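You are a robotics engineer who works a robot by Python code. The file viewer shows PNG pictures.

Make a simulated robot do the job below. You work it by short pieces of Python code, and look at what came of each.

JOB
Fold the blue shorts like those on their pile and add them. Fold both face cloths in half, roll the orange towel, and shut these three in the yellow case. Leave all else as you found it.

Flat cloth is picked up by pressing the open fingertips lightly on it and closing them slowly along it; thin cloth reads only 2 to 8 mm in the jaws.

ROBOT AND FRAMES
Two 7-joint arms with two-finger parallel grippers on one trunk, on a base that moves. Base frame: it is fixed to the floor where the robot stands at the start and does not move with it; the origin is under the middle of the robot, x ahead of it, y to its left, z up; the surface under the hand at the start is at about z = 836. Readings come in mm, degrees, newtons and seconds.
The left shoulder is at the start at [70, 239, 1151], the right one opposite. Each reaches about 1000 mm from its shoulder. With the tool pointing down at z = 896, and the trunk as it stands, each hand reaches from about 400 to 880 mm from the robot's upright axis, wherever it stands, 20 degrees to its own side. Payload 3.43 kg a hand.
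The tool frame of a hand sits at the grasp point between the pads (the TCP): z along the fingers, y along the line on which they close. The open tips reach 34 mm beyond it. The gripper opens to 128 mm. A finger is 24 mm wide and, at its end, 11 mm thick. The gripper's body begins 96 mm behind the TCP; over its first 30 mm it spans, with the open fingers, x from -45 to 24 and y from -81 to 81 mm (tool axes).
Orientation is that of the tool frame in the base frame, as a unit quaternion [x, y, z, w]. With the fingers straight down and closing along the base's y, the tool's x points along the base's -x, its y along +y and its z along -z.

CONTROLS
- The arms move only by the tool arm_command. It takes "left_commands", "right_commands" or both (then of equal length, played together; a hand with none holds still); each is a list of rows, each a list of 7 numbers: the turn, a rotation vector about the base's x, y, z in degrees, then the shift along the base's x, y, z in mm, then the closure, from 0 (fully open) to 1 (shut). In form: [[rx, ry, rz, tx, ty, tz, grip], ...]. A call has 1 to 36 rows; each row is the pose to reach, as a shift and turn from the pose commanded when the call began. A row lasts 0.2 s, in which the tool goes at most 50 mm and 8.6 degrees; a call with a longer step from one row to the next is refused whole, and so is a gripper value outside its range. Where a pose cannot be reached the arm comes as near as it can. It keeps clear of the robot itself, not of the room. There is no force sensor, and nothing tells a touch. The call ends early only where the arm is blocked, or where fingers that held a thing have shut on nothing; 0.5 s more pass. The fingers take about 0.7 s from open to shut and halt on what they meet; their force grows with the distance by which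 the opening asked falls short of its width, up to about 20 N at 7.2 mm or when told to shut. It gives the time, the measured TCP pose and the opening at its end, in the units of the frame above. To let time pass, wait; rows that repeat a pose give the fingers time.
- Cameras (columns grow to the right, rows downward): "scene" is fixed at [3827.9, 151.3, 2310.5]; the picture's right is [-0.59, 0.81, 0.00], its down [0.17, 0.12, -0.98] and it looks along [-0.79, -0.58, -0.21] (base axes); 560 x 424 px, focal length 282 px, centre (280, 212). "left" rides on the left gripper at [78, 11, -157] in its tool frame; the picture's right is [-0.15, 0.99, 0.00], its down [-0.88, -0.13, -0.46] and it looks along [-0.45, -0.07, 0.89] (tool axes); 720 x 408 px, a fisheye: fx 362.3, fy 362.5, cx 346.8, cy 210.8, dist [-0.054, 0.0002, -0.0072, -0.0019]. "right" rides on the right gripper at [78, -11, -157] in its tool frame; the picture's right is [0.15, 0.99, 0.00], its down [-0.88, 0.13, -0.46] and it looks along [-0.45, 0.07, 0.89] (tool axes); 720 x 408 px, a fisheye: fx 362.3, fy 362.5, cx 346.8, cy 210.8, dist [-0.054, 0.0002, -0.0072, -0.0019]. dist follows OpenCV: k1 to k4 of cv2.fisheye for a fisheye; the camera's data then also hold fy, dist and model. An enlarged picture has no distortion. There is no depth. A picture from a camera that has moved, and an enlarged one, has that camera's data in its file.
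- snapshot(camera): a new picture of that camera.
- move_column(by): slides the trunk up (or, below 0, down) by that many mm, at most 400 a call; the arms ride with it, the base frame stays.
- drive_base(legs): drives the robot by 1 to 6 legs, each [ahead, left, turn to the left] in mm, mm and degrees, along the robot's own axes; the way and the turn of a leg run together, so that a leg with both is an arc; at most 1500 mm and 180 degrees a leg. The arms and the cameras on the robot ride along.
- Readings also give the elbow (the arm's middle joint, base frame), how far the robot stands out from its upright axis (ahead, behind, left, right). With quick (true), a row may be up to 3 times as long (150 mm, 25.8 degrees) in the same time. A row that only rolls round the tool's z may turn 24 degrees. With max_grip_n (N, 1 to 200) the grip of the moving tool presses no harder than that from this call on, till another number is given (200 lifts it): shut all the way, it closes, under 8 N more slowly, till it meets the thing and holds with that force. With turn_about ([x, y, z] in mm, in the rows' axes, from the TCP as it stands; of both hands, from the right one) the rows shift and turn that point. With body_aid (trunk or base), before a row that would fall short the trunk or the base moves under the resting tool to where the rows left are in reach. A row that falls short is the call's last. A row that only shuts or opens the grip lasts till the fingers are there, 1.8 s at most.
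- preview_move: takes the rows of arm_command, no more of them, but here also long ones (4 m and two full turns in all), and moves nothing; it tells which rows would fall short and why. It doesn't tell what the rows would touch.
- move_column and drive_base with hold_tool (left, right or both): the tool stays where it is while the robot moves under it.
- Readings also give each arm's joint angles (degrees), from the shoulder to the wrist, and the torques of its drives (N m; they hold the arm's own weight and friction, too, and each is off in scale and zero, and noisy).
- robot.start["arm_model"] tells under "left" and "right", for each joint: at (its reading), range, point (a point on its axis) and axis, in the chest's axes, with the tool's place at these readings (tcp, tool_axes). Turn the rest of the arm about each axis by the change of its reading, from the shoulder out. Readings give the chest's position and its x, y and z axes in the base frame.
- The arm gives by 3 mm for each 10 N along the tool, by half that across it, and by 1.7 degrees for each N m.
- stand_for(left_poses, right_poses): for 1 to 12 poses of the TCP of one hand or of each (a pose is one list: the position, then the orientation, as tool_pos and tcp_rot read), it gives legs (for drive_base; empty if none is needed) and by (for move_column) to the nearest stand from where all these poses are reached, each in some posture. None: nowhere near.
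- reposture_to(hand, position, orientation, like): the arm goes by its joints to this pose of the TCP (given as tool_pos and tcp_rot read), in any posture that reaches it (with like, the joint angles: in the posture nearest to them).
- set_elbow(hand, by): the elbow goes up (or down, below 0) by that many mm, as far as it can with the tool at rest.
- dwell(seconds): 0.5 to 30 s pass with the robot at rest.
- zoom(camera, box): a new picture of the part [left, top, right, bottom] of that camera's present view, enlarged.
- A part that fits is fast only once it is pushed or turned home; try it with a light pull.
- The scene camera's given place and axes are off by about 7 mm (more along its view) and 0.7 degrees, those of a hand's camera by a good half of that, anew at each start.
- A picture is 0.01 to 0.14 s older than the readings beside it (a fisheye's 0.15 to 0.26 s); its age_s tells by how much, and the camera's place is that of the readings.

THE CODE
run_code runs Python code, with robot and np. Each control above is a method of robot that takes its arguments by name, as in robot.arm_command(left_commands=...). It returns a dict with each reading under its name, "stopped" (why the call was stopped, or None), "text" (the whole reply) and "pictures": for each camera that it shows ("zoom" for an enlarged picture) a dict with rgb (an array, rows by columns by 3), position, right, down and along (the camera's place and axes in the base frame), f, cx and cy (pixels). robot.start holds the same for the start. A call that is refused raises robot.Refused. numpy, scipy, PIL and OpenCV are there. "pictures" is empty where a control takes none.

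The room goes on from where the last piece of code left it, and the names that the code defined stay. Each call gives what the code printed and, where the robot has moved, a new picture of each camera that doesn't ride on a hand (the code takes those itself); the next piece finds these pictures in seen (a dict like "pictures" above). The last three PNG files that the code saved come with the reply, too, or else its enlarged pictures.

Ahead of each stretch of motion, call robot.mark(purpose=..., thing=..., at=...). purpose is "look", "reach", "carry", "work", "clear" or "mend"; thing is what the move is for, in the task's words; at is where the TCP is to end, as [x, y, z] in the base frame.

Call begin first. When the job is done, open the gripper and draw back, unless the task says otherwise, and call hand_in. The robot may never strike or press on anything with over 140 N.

Request:
begin()

```text
The code runs in /workdir/runs/start0.
t: 0.0
left_tool_pos: [642.9, 330.5, 1056.6]
left_tcp_rot: [-0.001, 1.0, 0.0, -0.001]
left_gripper_width: 128.0
left_joint angles: [108.6, 47.1, -96.8, 89.5, 102.5, -96.9, 42.5]
left_joint torques: [18.98, -5.56, 6.35, 0.8, 0.08, 0.16, 0.47]
left_elbow: [370.0, 531.0, 1248.0]
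right_tool_pos: [689.3, -216.9, 1034.1]
right_tcp_rot: [0.0, 1.0, 0.0, 0.0]
right_gripper_width: 128.0
right_joint angles: [101.9, 33.1, -91.0, 81.2, -81.1, 96.8, -131.4]
right_joint torques: [32.38, -1.66, 9.85, -2.56, -0.22, 0.54, -0.22]
right_elbow: [439.0, -446.0, 1228.0]
trunk travel left (down, up): [-631.0, 309.0]
robot x, y, heading: [-4.3, 0.4, -0.1]
stands out: [740.0, 300.0, 610.0, 520.0]
chest position: [5.3, 0.5, 1150.2]
chest axes: [[1.0, 0.0, -0.0047], [0.0, 1.0, -0.0004], [0.0047, 0.0004, 1.0]]
at 0 s; pictures: scene
```

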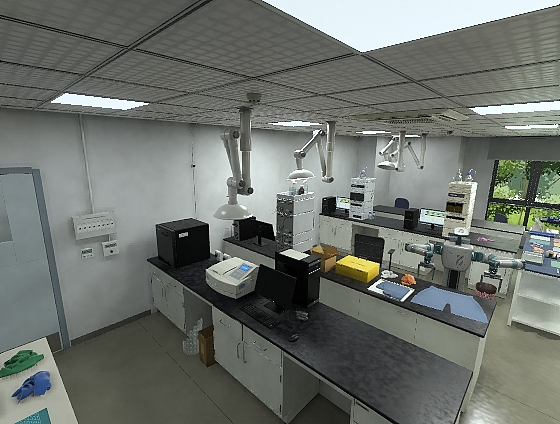

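```python
from PIL import Image
import json
def save(p,name):
    Image.fromarray(p['rgb']).save(name)
print(robot.start.keys())
print(robot.start['arm_model'])
z=robot.zoom(camera='scene',box=[320,220,520,360])
print(z['text'])
save(z['pictures']['zoom'],'z.png')
l=robot.snapshot(camera='left');r=robot.snapshot(camera='right')
save(l['pictures']['left'],'l.png');save(r['pictures']['right'],'r.png')
print({k:v for k,v in l['pictures']['left'].items() if k!='rgb'})
print({k:v for k,v in r['pictures']['right'].items() if k!='rgb'})
```

```text
dict_keys(['stopped', 'text', 't', 'left_tool_pos', 'left_tcp_rot', 'left_gripper_width', 'left_joint angles', 'left_joint torques', 'left_elbow', 'right_tool_pos', 'right_tcp_rot', 'right_gripper_width', 'right_joint angles', 'right_joint torques', 'right_elbow', 'trunk travel left (down, up)', 'robot x, y, heading', 'stands out', 'chest position', 'chest axes', 'pictures', 'arm_model'])
{'left': {'at': [108.64, 47.12, -96.77, 89.55, 102.47, -96.93, 42.54], 'range': [[-66.0, 170.0], [-23.0, 147.0], [-147.0, 147.0], [2.0, 144.0], [-164.0, 164.0], [-115.0, 115.0], [-172.0, 172.0]], 'point': [[64.6, 162.8, 0.7], [64.6, 238.9, 0.8], [147.4, 333.1, 29.2], [364.1, 530.8, 99.4], [463.8, 482.7, 120.2], [631.2, 329.3, 149.0], [631.7, 329.4, 94.0]], 'axis': [[0.0, -1.0, -0.0004], [-0.3241, -0.0004, 0.946], [-0.6437, -0.7327, -0.2209], [0.2402, 0.0806, -0.9674], [-0.7316, 0.67, -0.1258], [-0.6748, -0.738, -0.0058], [-0.0078, -0.0008, 1.0]], 'slides': [False, False, False, False, False, False, False], 'tcp': [633.1, 329.5, -87.0], 'tool_axes': [[-1.0, -0.0017, -0.0078], [-0.0017, 1.0, 0.0007], [0.0078, 0.0008, -1.0]]}, 'right': {'at': [101.89, 33.1, -90.98, 81.22, -81.15, 96.82, -131.45], 'range': [[-66.0, 170.0], [-23.0, 147.0], [-147.0, 147.0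], [2.0, 144.0], [-164.0, 164.0], [-115.0, 115.0], [-172.0, 172.0]], 'point': [[64.6, -163.8, 0.6], [64.6, -240.0, 0.6], [169.9, -310.1, 23.2], [433.0, -446.6, 79.3], [527.4, -388.2, 97.9], [677.6, -217.8, 126.4], [678.1, -217.8, 71.4]], 'axis': [[0.0, -1.0, -0.0004], [0.2106, 0.0004, -0.9776], [0.8189, -0.5462, 0.1762], [-0.2015, 0.0138, 0.9794], [0.6561, 0.7444, 0.1245], [-0.7496, 0.6618, -0.0064], [0.0086, 0.0, -1.0]], 'slides': [False, False, False, False, False, False, False], 'tcp': [679.6, -217.8, -109.6], 'tool_axes': [[-1.0, -0.0002, -0.0086], [-0.0002, 1.0, 0.0], [0.0086, 0.0, -1.0]]}}
2.80 times; it has an f, cx and cy of its own
{'position': array([ 565.3,  341.6, 1213.4]), 'right': array([1.448e-01, 9.895e-01, 4.000e-04]), 'down': array([ 0.8807, -0.1291,  0.4557]), 'along': array([ 0.451 , -0.0657, -0.8902]), 'f': 362.3, 'cx': 346.8, 'cy': 210.8, 'fy': 362.5, 'dist': array([-0.054 ,  0.0002, -0.0072, -0.0019]), 'model': 'fisheye', 'age_s': 0.236}
{'position': array([ 612.5, -228.2, 1191. ]), 'right': array([-1.468e-01,  9.892e-01, -4.000e-04]), 'down': array([0.8801, 0.1308, 0.4564]), 'along': array([ 0.4515,  0.0666, -0.8898]), 'f': 362.3, 'cx': 346.8, 'cy': 210.8, 'fy': 362.5, 'dist': array([-0.054 ,  0.0002, -0.0072, -0.0019]), 'model': 'fisheye', 'age_s': 0.194}
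at 0 s; pictures: z.png, l.png, r.png
```

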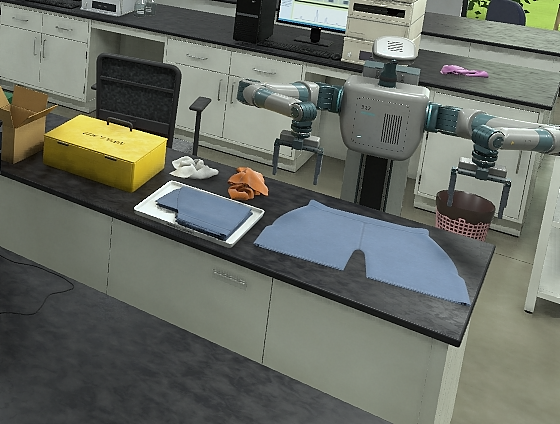

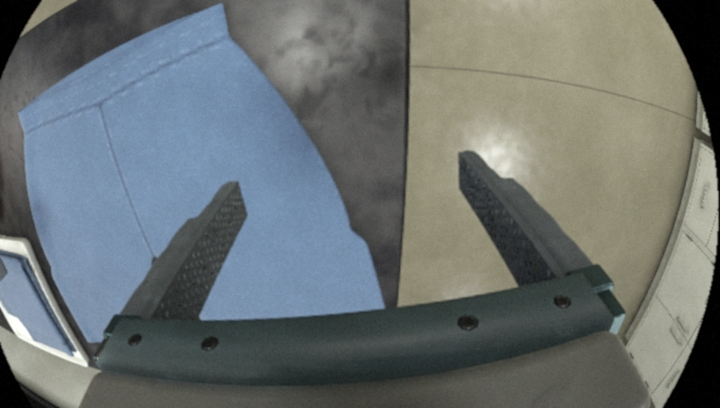

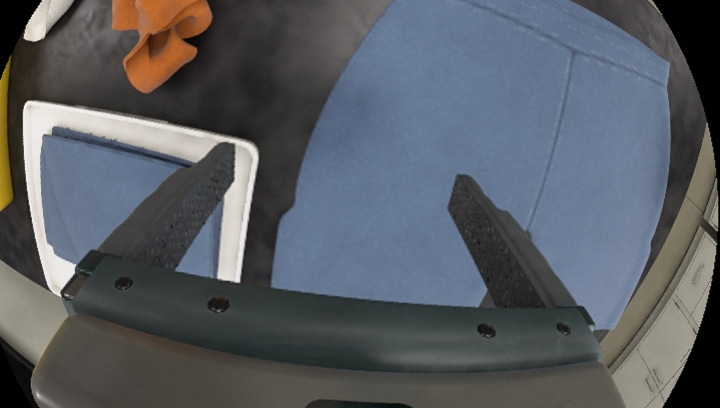

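```python
def zs(box,name,cam='scene'):
    z=robot.zoom(camera=cam,box=box)
    p=z['pictures']['zoom']
    im=Image.fromarray(p['rgb'])
    im=im.resize((im.width*2,im.height*2),Image.LANCZOS)
    im.save(name)
    print(name,p['rgb'].shape,{k:v for k,v in p.items() if k!='rgb'})
    return p
Z1=zs([330,245,423,315],'z1.png')
Z2=zs([405,270,498,340],'z2.png')
Z3=zs([360,265,422,312],'z3.png')
```

```text
z1.png (424, 560, 3) {'position': array([3827.9,  151.3, 2310.5]), 'right': array([-0.5923,  0.8057,  0.    ]), 'down': array([ 0.1658,  0.1219, -0.9786]), 'along': array([-0.7885, -0.5796, -0.2058]), 'f': 1697.4, 'cx': -301.1, 'cy': -197.5, 'age_s': 0.098}
z2.png (424, 560, 3) {'position': array([3827.9,  151.3, 2310.5]), 'right': array([-0.5923,  0.8057,  0.    ]), 'down': array([ 0.1658,  0.1219, -0.9786]), 'along': array([-0.7885, -0.5796, -0.2058]), 'f': 1697.4, 'cx': -752.7, 'cy': -348.0, 'age_s': 0.098}
z3.png (424, 560, 3) {'position': array([3827.9,  151.3, 2310.5]), 'right': array([-0.5923,  0.8057,  0.    ]), 'down': array([ 0.1658,  0.1219, -0.9786]), 'along': array([-0.7885, -0.5796, -0.2058]), 'f': 2543.1, 'cx': -721.4, 'cy': -478.1, 'age_s': 0.098}
at 0 s; pictures: z1.png, z2.png, z3.png
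```

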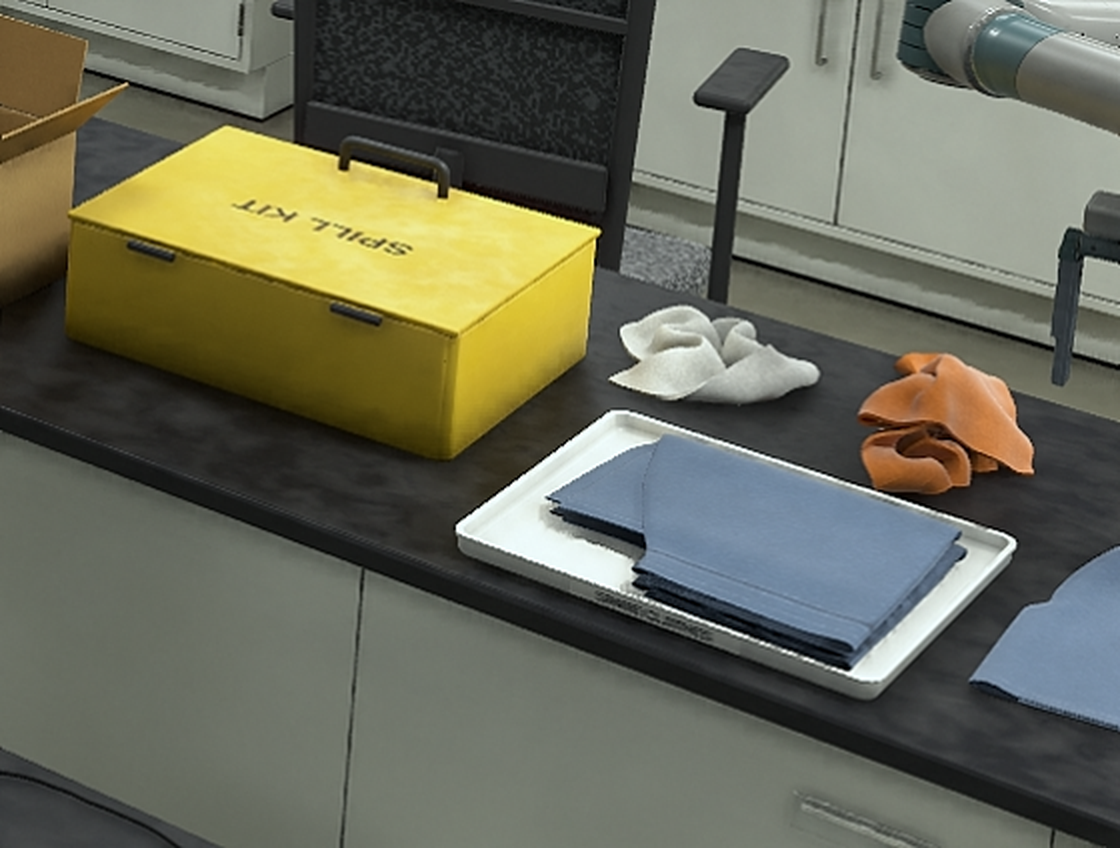

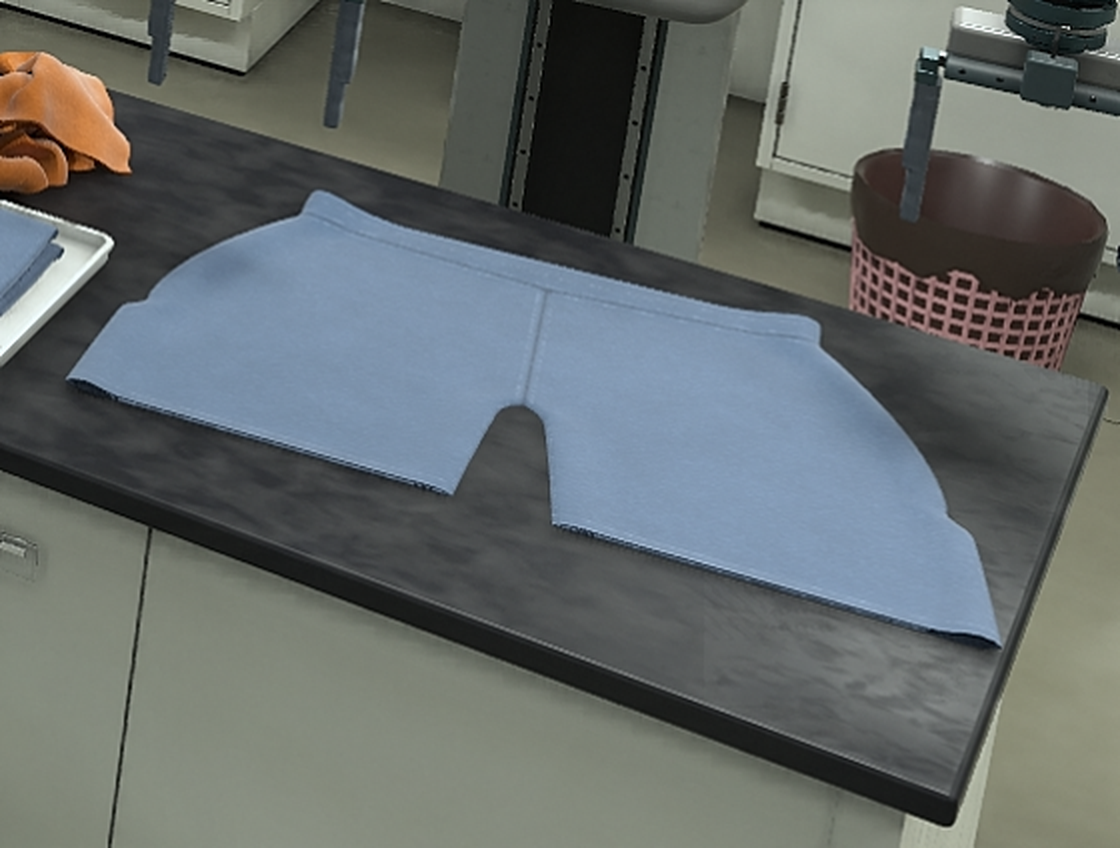

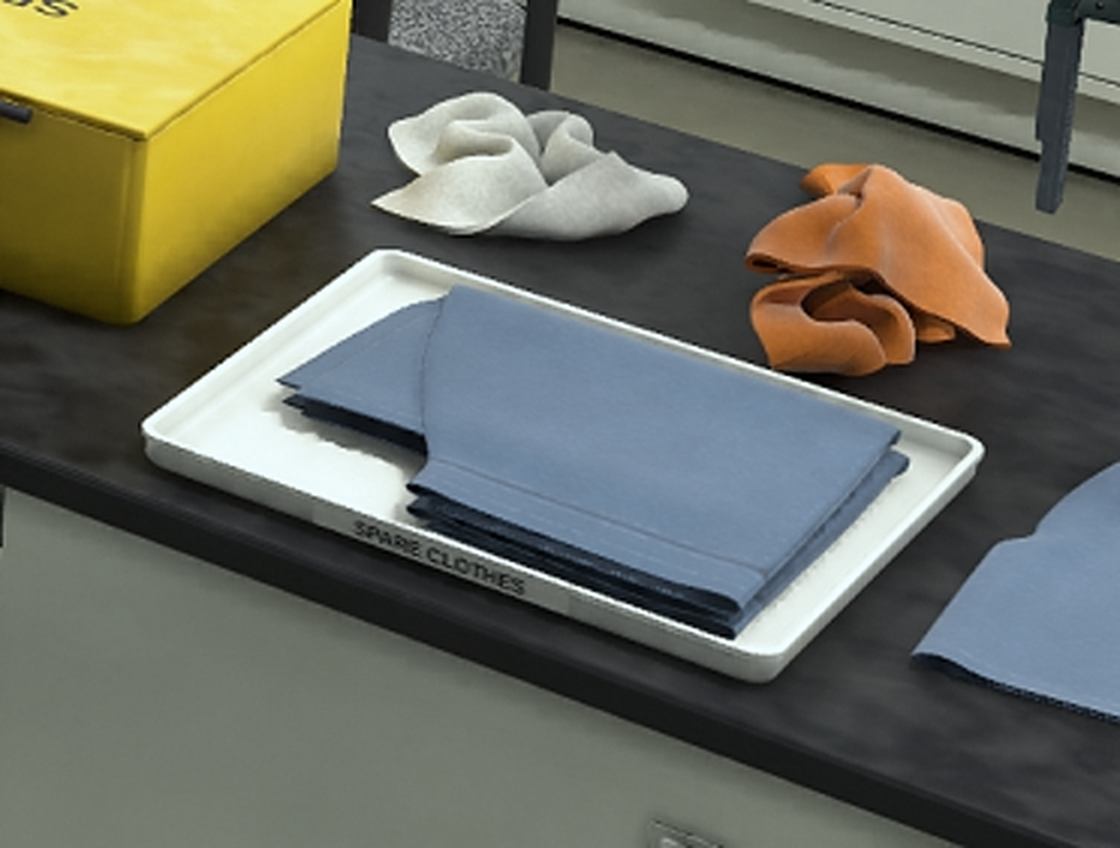

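```python
Z4=zs([375,262,421,297],'z1.png')
Z5=zs([270,215,363,285],'z2.png')
Z6=zs([455,215,548,285],'z3.png')
```

```text
z1.png (424, 560, 3) {'position': array([3827.9,  151.3, 2310.5]), 'right': array([-0.5923,  0.8057,  0.    ]), 'down': array([ 0.1658,  0.1219, -0.9786]), 'along': array([-0.7885, -0.5796, -0.2058]), 'f': 3415.0, 'cx': -1149.5, 'cy': -605.7, 'age_s': 0.098}
z2.png (424, 560, 3) {'position': array([3827.9,  151.3, 2310.5]), 'right': array([-0.5923,  0.8057,  0.    ]), 'down': array([ 0.1658,  0.1219, -0.9786]), 'along': array([-0.7885, -0.5796, -0.2058]), 'f': 1697.4, 'cx': 60.2, 'cy': -16.8, 'age_s': 0.098}
z3.png (424, 560, 3) {'position': array([3827.9,  151.3, 2310.5]), 'right': array([-0.5923,  0.8057,  0.    ]), 'down': array([ 0.1658,  0.1219, -0.9786]), 'along': array([-0.7885, -0.5796, -0.2058]), 'f': 1697.4, 'cx': -1053.8, 'cy': -16.8, 'age_s': 0.098}
at 0 s; pictures: z1.png, z2.png, z3.png
```

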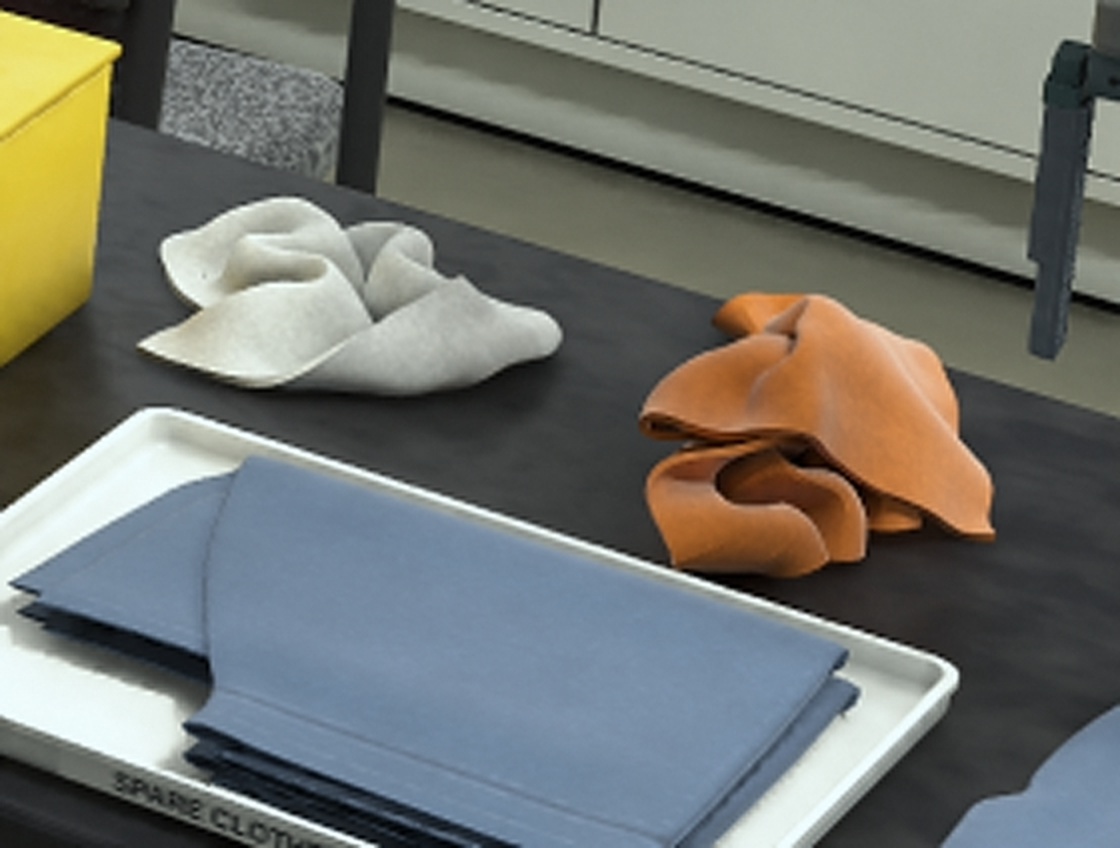

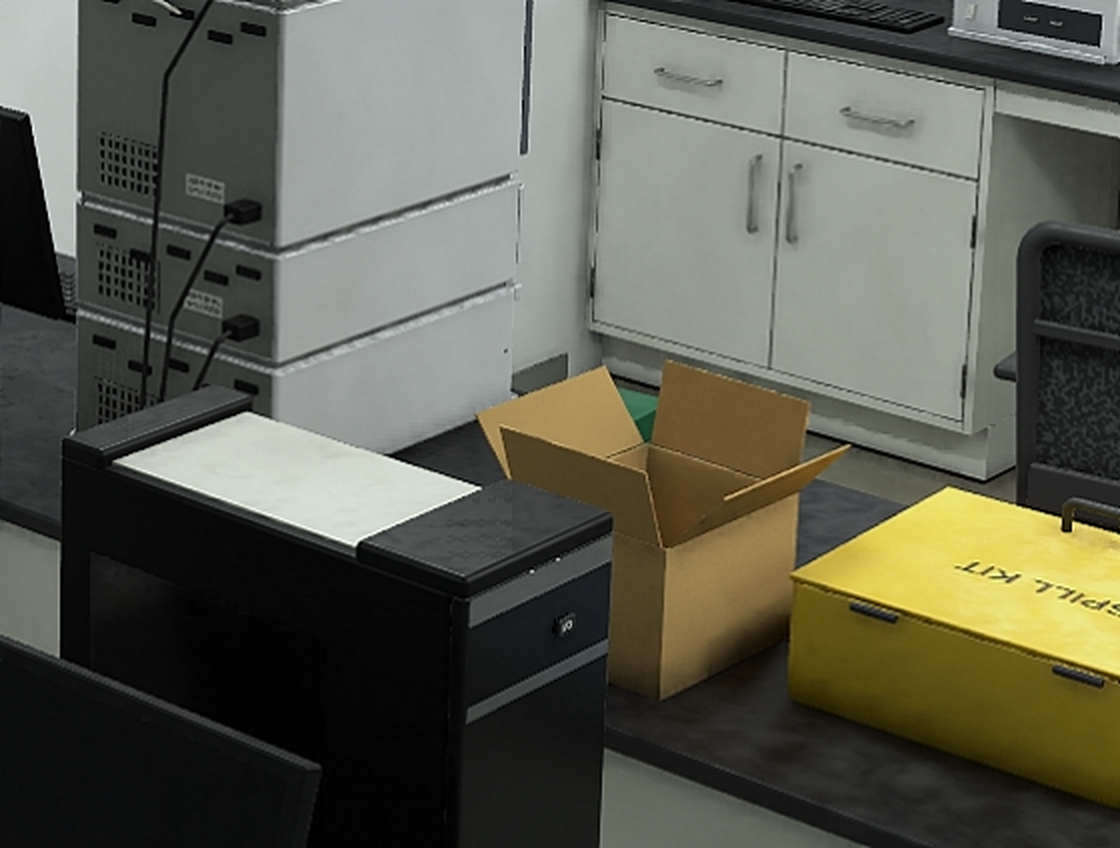

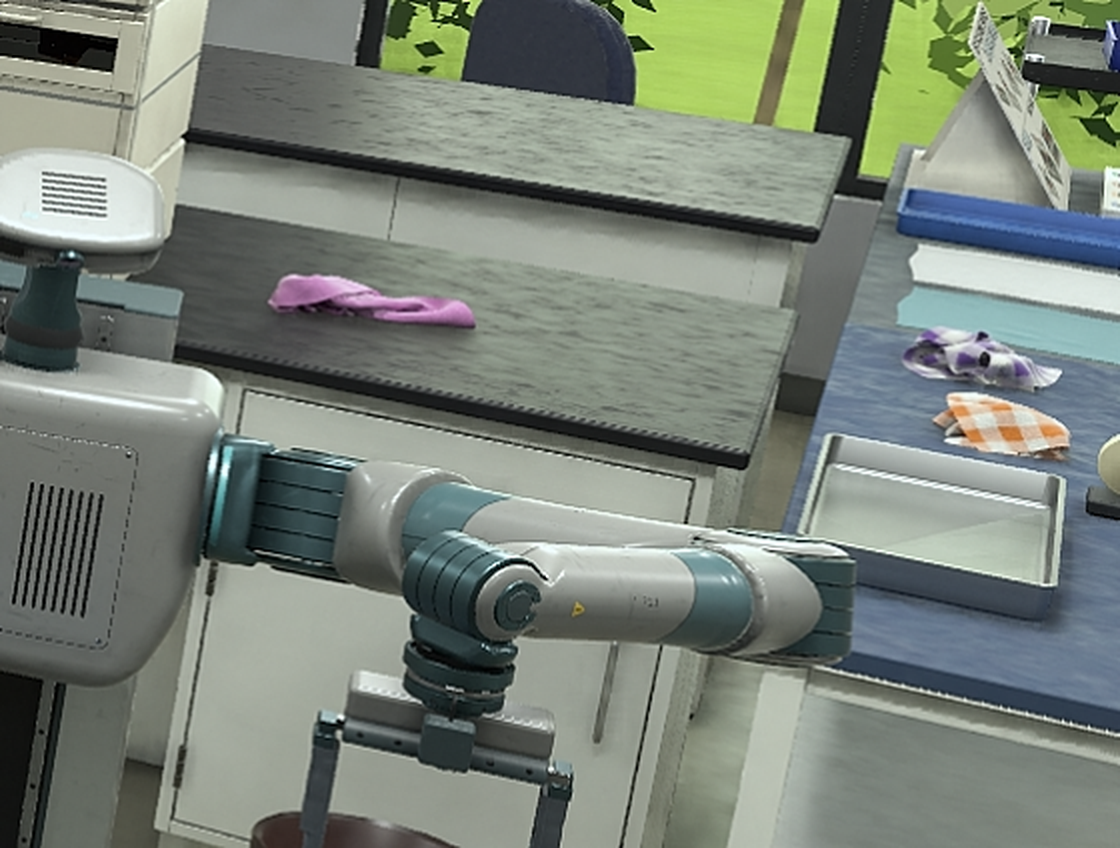

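```python
Z7=zs([0,0,240,136],'z1.png','right')
Z8=zs([0,80,300,300],'z2.png','right')
Z9=zs([0,330,124,424],'z3.png')
```

```text
z1.png (720, 720, 3) {'position': array([ 612.5, -228.2, 1191. ]), 'right': array([-1.468e-01,  9.892e-01, -4.000e-04]), 'down': array([0.8801, 0.1308, 0.4564]), 'along': array([ 0.4515,  0.0666, -0.8898]), 'f': 373.6, 'cx': 801.2, 'cy': 801.2, 'age_s': 0.194}
z2.png (720, 720, 3) {'position': array([ 612.5, -228.2, 1191. ]), 'right': array([-1.468e-01,  9.892e-01, -4.000e-04]), 'down': array([0.8801, 0.1308, 0.4564]), 'along': array([ 0.4515,  0.0666, -0.8898]), 'f': 399.9, 'cx': 771.8, 'cy': 414.6, 'age_s': 0.194}
z3.png (424, 560, 3) {'position': array([3827.9,  151.3, 2310.5]), 'right': array([-0.5923,  0.8057,  0.    ]), 'down': array([ 0.1658,  0.1219, -0.9786]), 'along': array([-0.7885, -0.5796, -0.2058]), 'f': 1271.5, 'cx': 1263.0, 'cy': -532.3, 'age_s': 0.098}
at 0 s; pictures: z1.png, z2.png, z3.png
```

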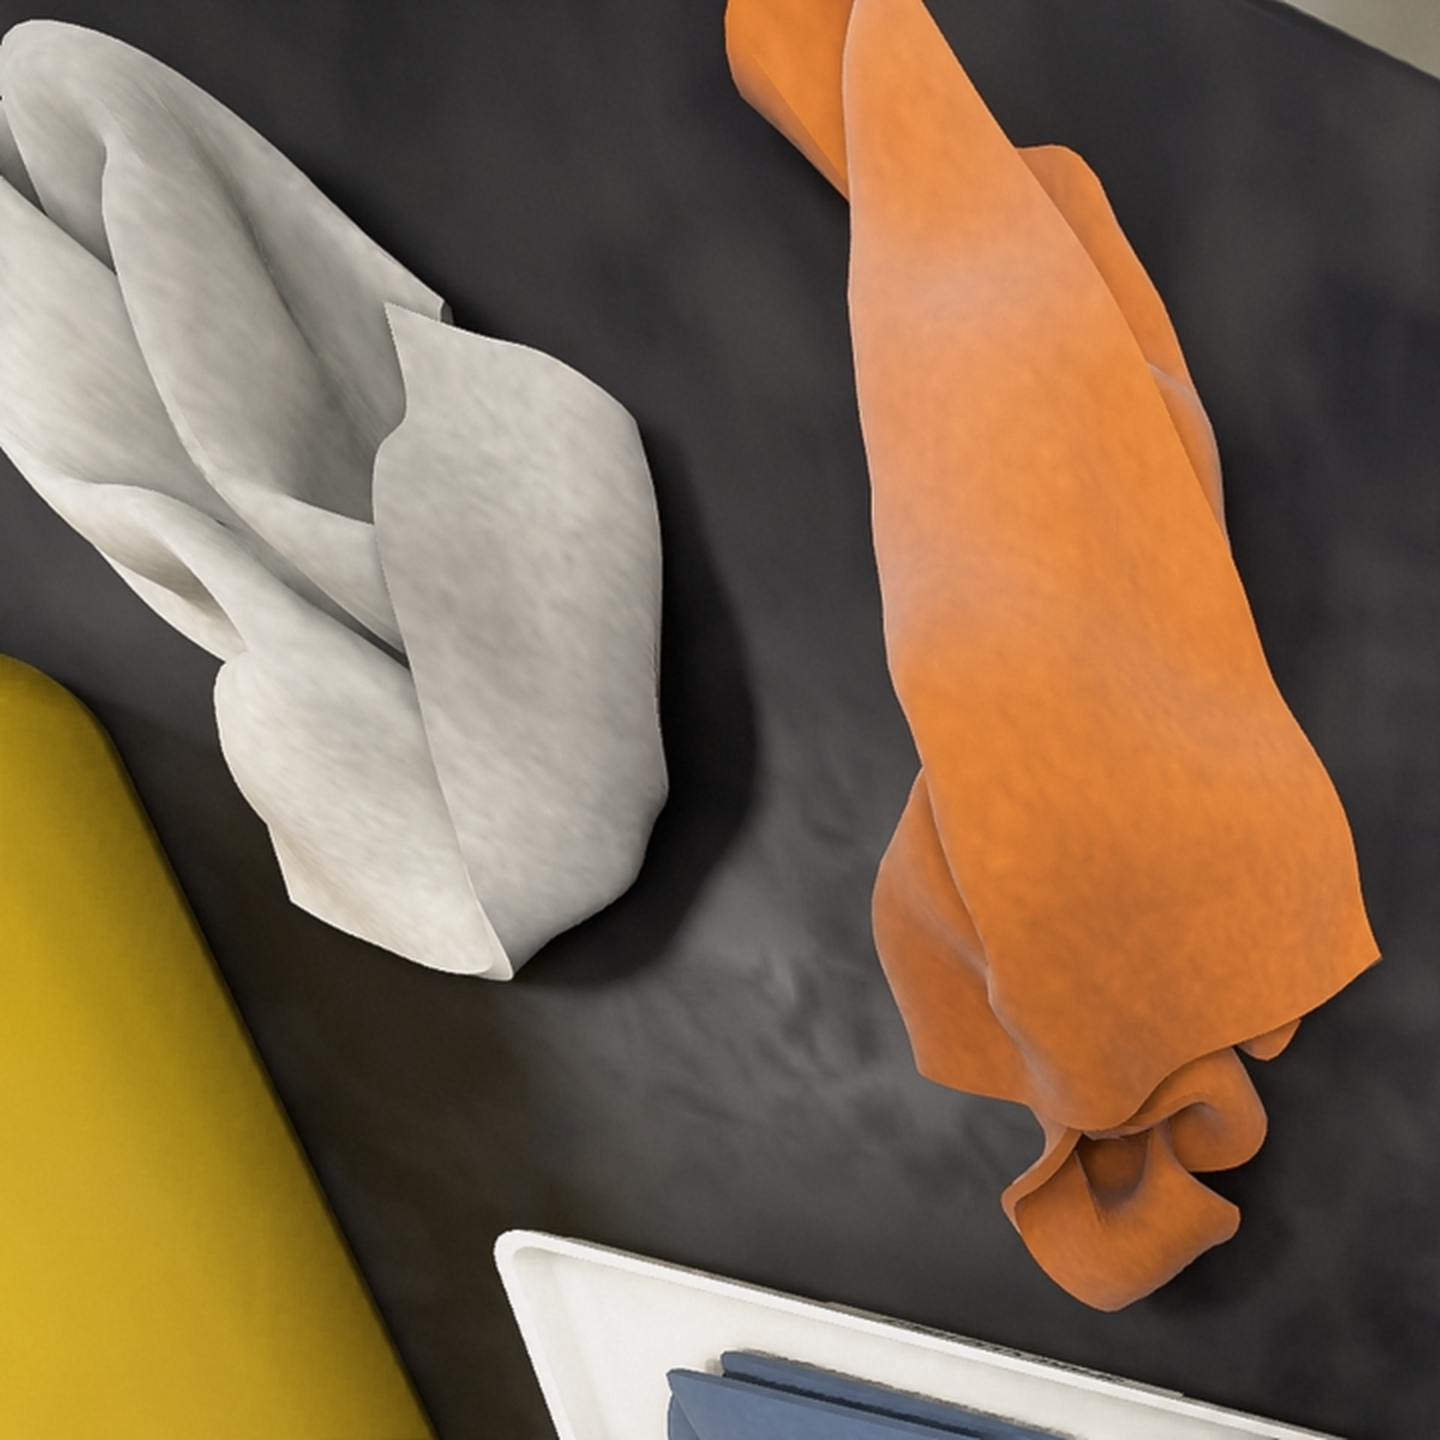

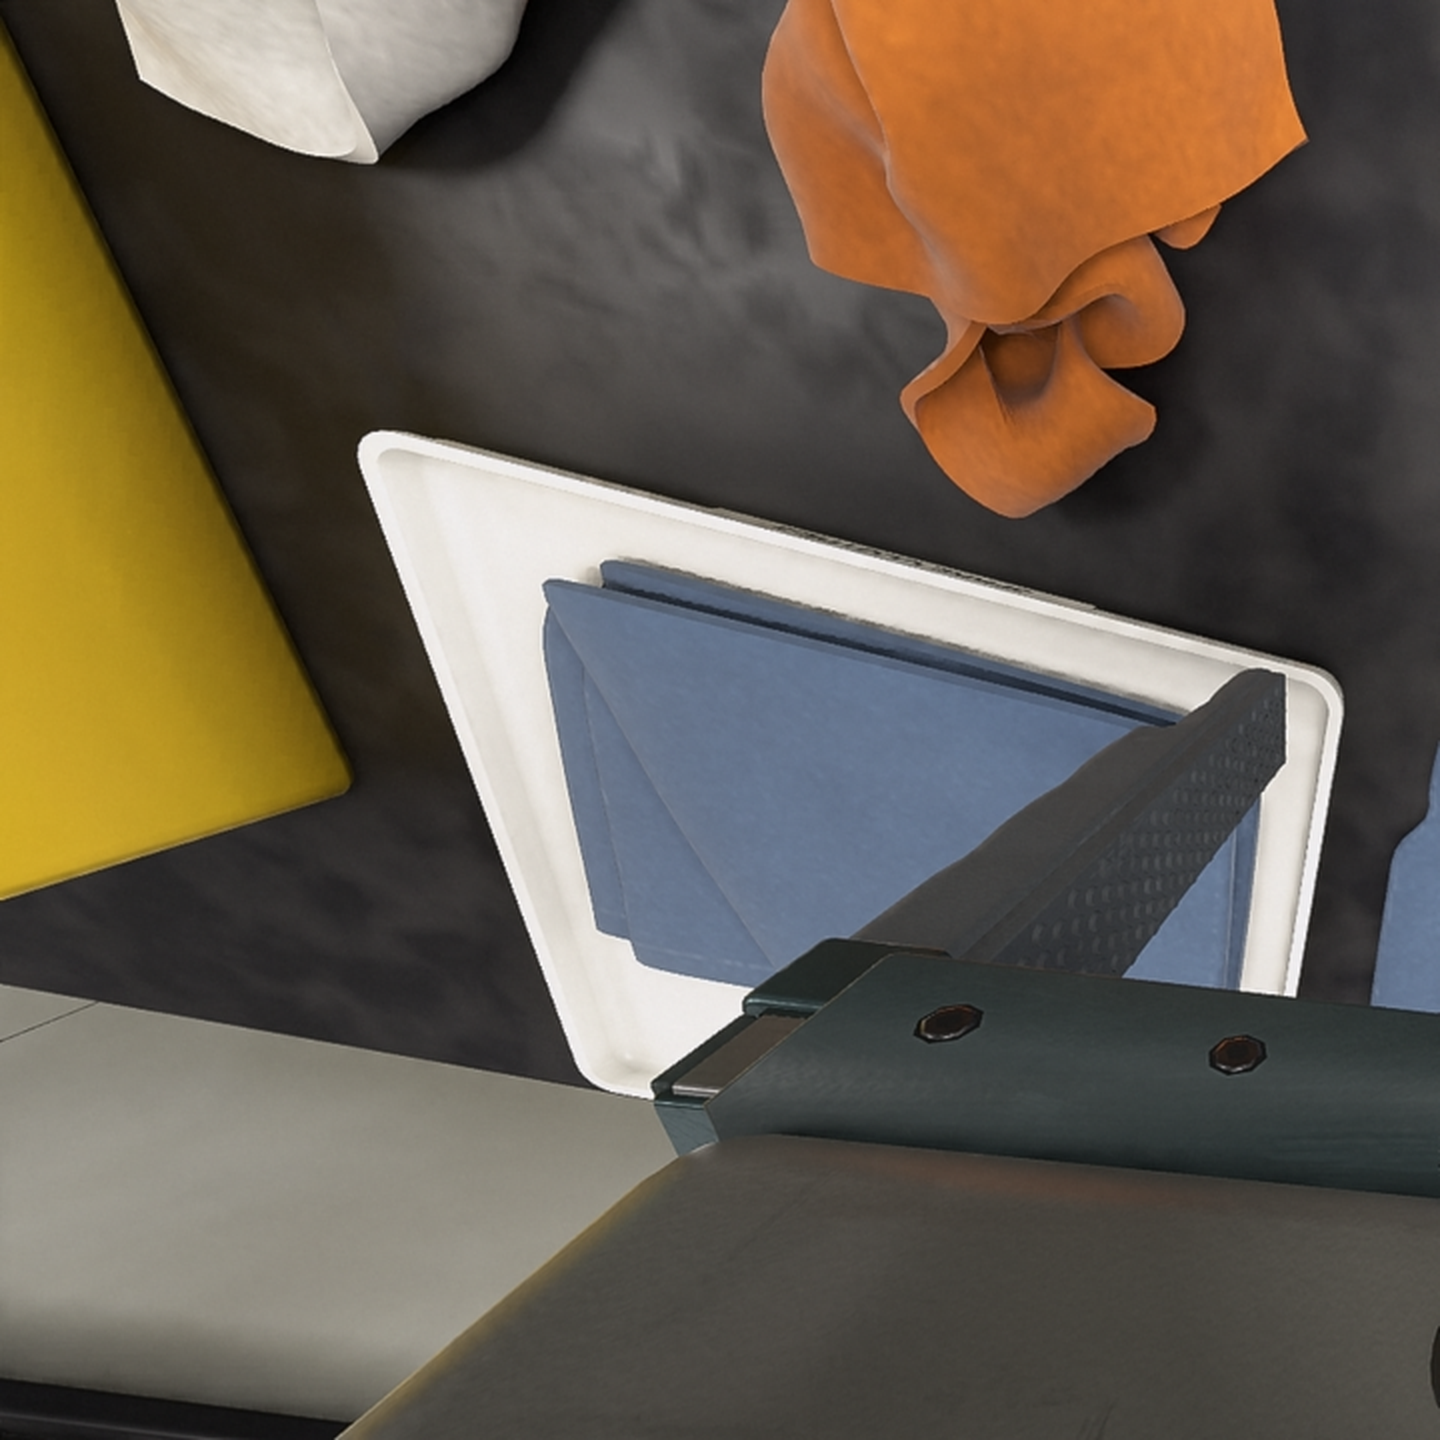

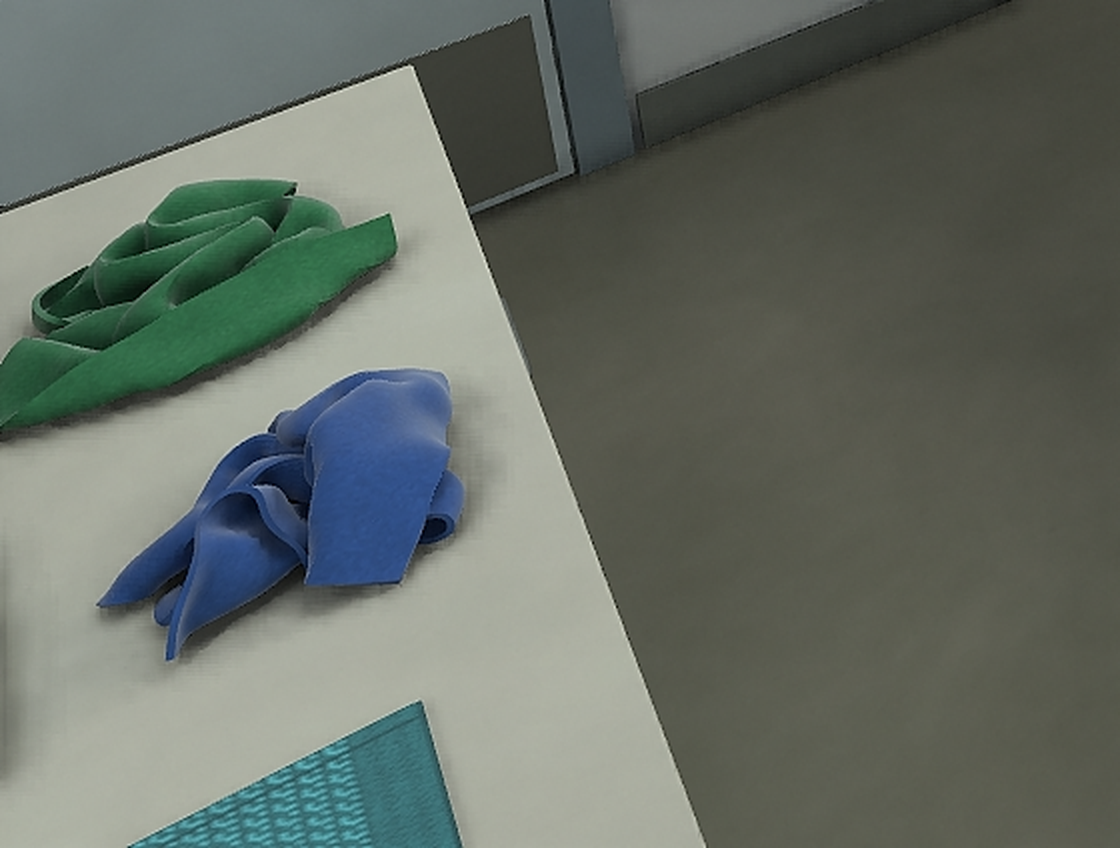

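```python
Z4=zs([500,215,560,290],'z1.png')
Z5=zs([467,280,560,350],'z2.png')
Z6=zs([420,170,560,276],'z3.png')
```

```text
z1.png (424, 560, 3) {'position': array([3827.9,  151.3, 2310.5]), 'right': array([-0.5923,  0.8057,  0.    ]), 'down': array([ 0.1658,  0.1219, -0.9786]), 'along': array([-0.7885, -0.5796, -0.2058]), 'f': 1593.6, 'cx': -1022.9, 'cy': -17.0, 'age_s': 0.098}
z2.png (424, 560, 3) {'position': array([3827.9,  151.3, 2310.5]), 'right': array([-0.5923,  0.8057,  0.    ]), 'down': array([ 0.1658,  0.1219, -0.9786]), 'along': array([-0.7885, -0.5796, -0.2058]), 'f': 1697.4, 'cx': -1126.0, 'cy': -408.2, 'age_s': 0.098}
z3.png (424, 560, 3) {'position': array([3827.9,  151.3, 2310.5]), 'right': array([-0.5923,  0.8057,  0.    ]), 'down': array([ 0.1658,  0.1219, -0.9786]), 'along': array([-0.7885, -0.5796, -0.2058]), 'f': 1127.6, 'cx': -560.0, 'cy': 168.0, 'age_s': 0.098}
at 0 s; pictures: z1.png, z2.png, z3.png
```

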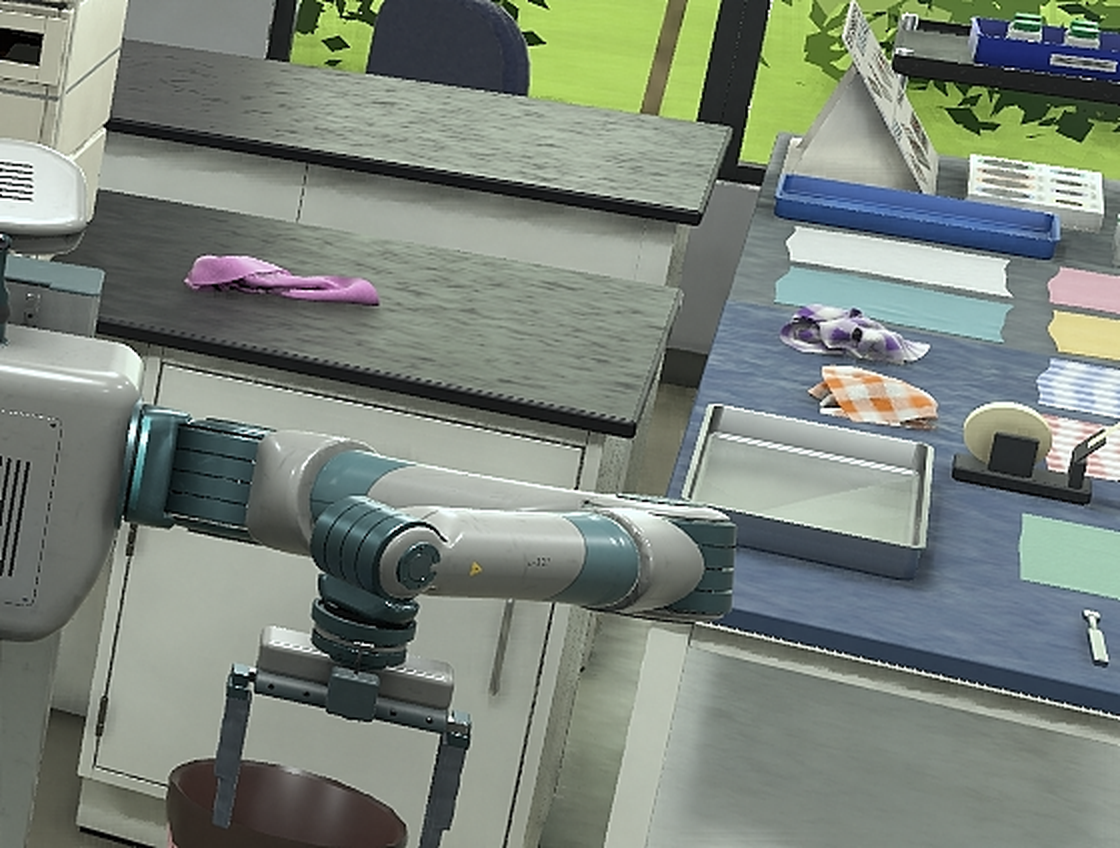

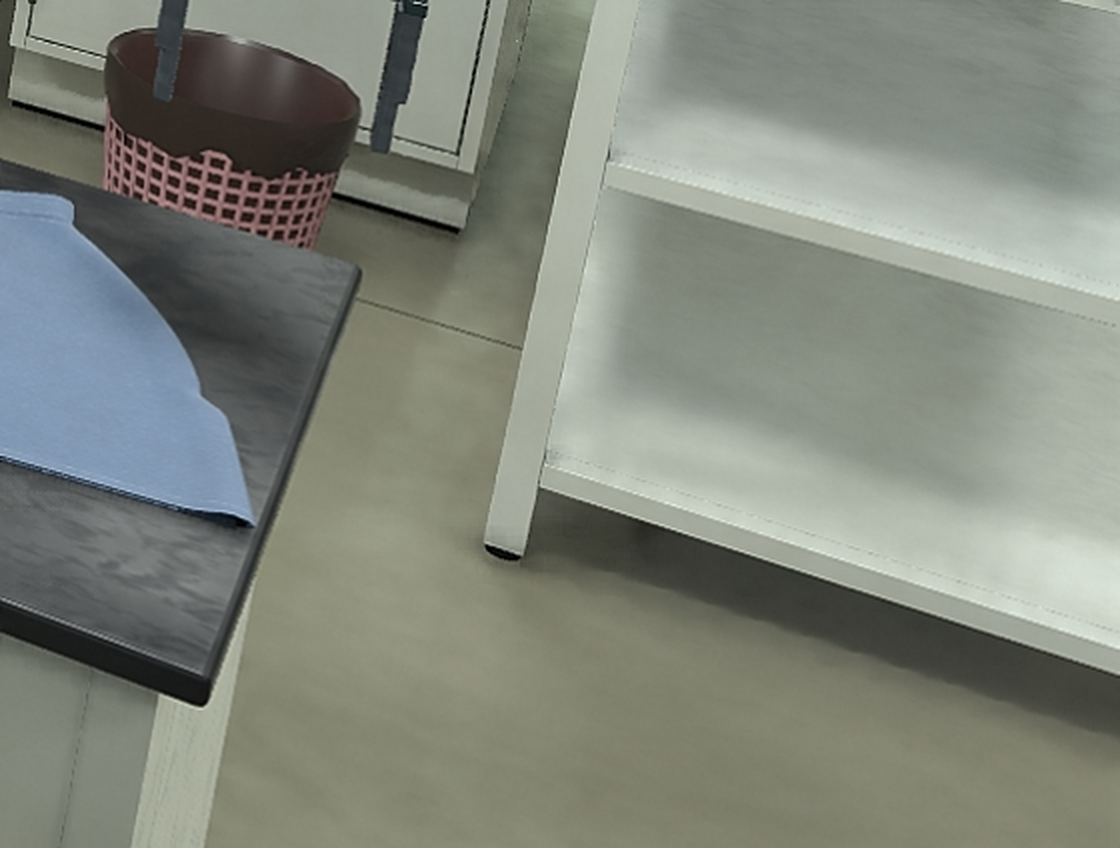

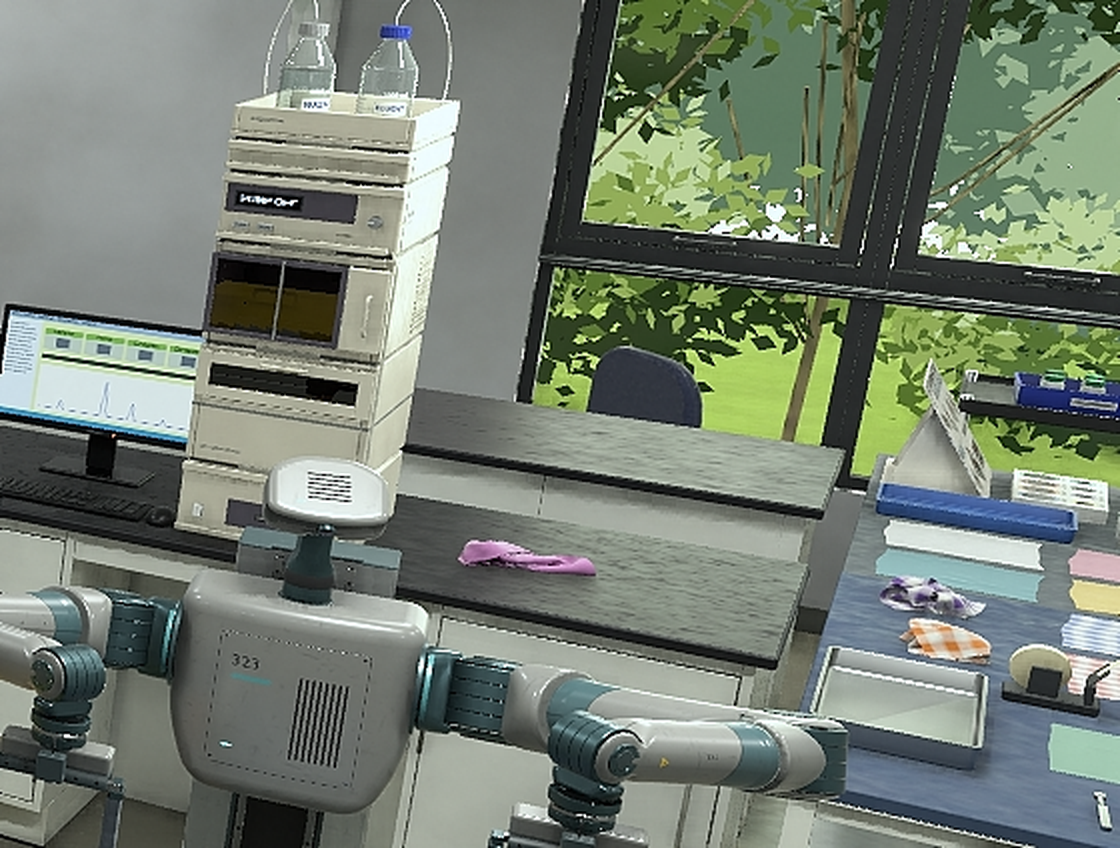

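```python
Z4=zs([130,200,316,340],'z1.png')
Z5=zs([300,170,440,276],'z2.png')
Z6=zs([280,290,480,424],'z3.png')
```

```text
z1.png (424, 560, 3) {'position': array([3827.9,  151.3, 2310.5]), 'right': array([-0.5923,  0.8057,  0.    ]), 'down': array([ 0.1658,  0.1219, -0.9786]), 'along': array([-0.7885, -0.5796, -0.2058]), 'f': 848.7, 'cx': 451.6, 'cy': 37.4, 'age_s': 0.098}
z2.png (424, 560, 3) {'position': array([3827.9,  151.3, 2310.5]), 'right': array([-0.5923,  0.8057,  0.    ]), 'down': array([ 0.1658,  0.1219, -0.9786]), 'along': array([-0.7885, -0.5796, -0.2058]), 'f': 1127.6, 'cx': -80.0, 'cy': 168.0, 'age_s': 0.098}
z3.png (424, 560, 3) {'position': array([3827.9,  151.3, 2310.5]), 'right': array([-0.5923,  0.8057,  0.    ]), 'down': array([ 0.1658,  0.1219, -0.9786]), 'along': array([-0.7885, -0.5796, -0.2058]), 'f': 789.3, 'cx': 0.0, 'cy': -169.6, 'age_s': 0.098}
at 0 s; pictures: z1.png, z2.png, z3.png
```

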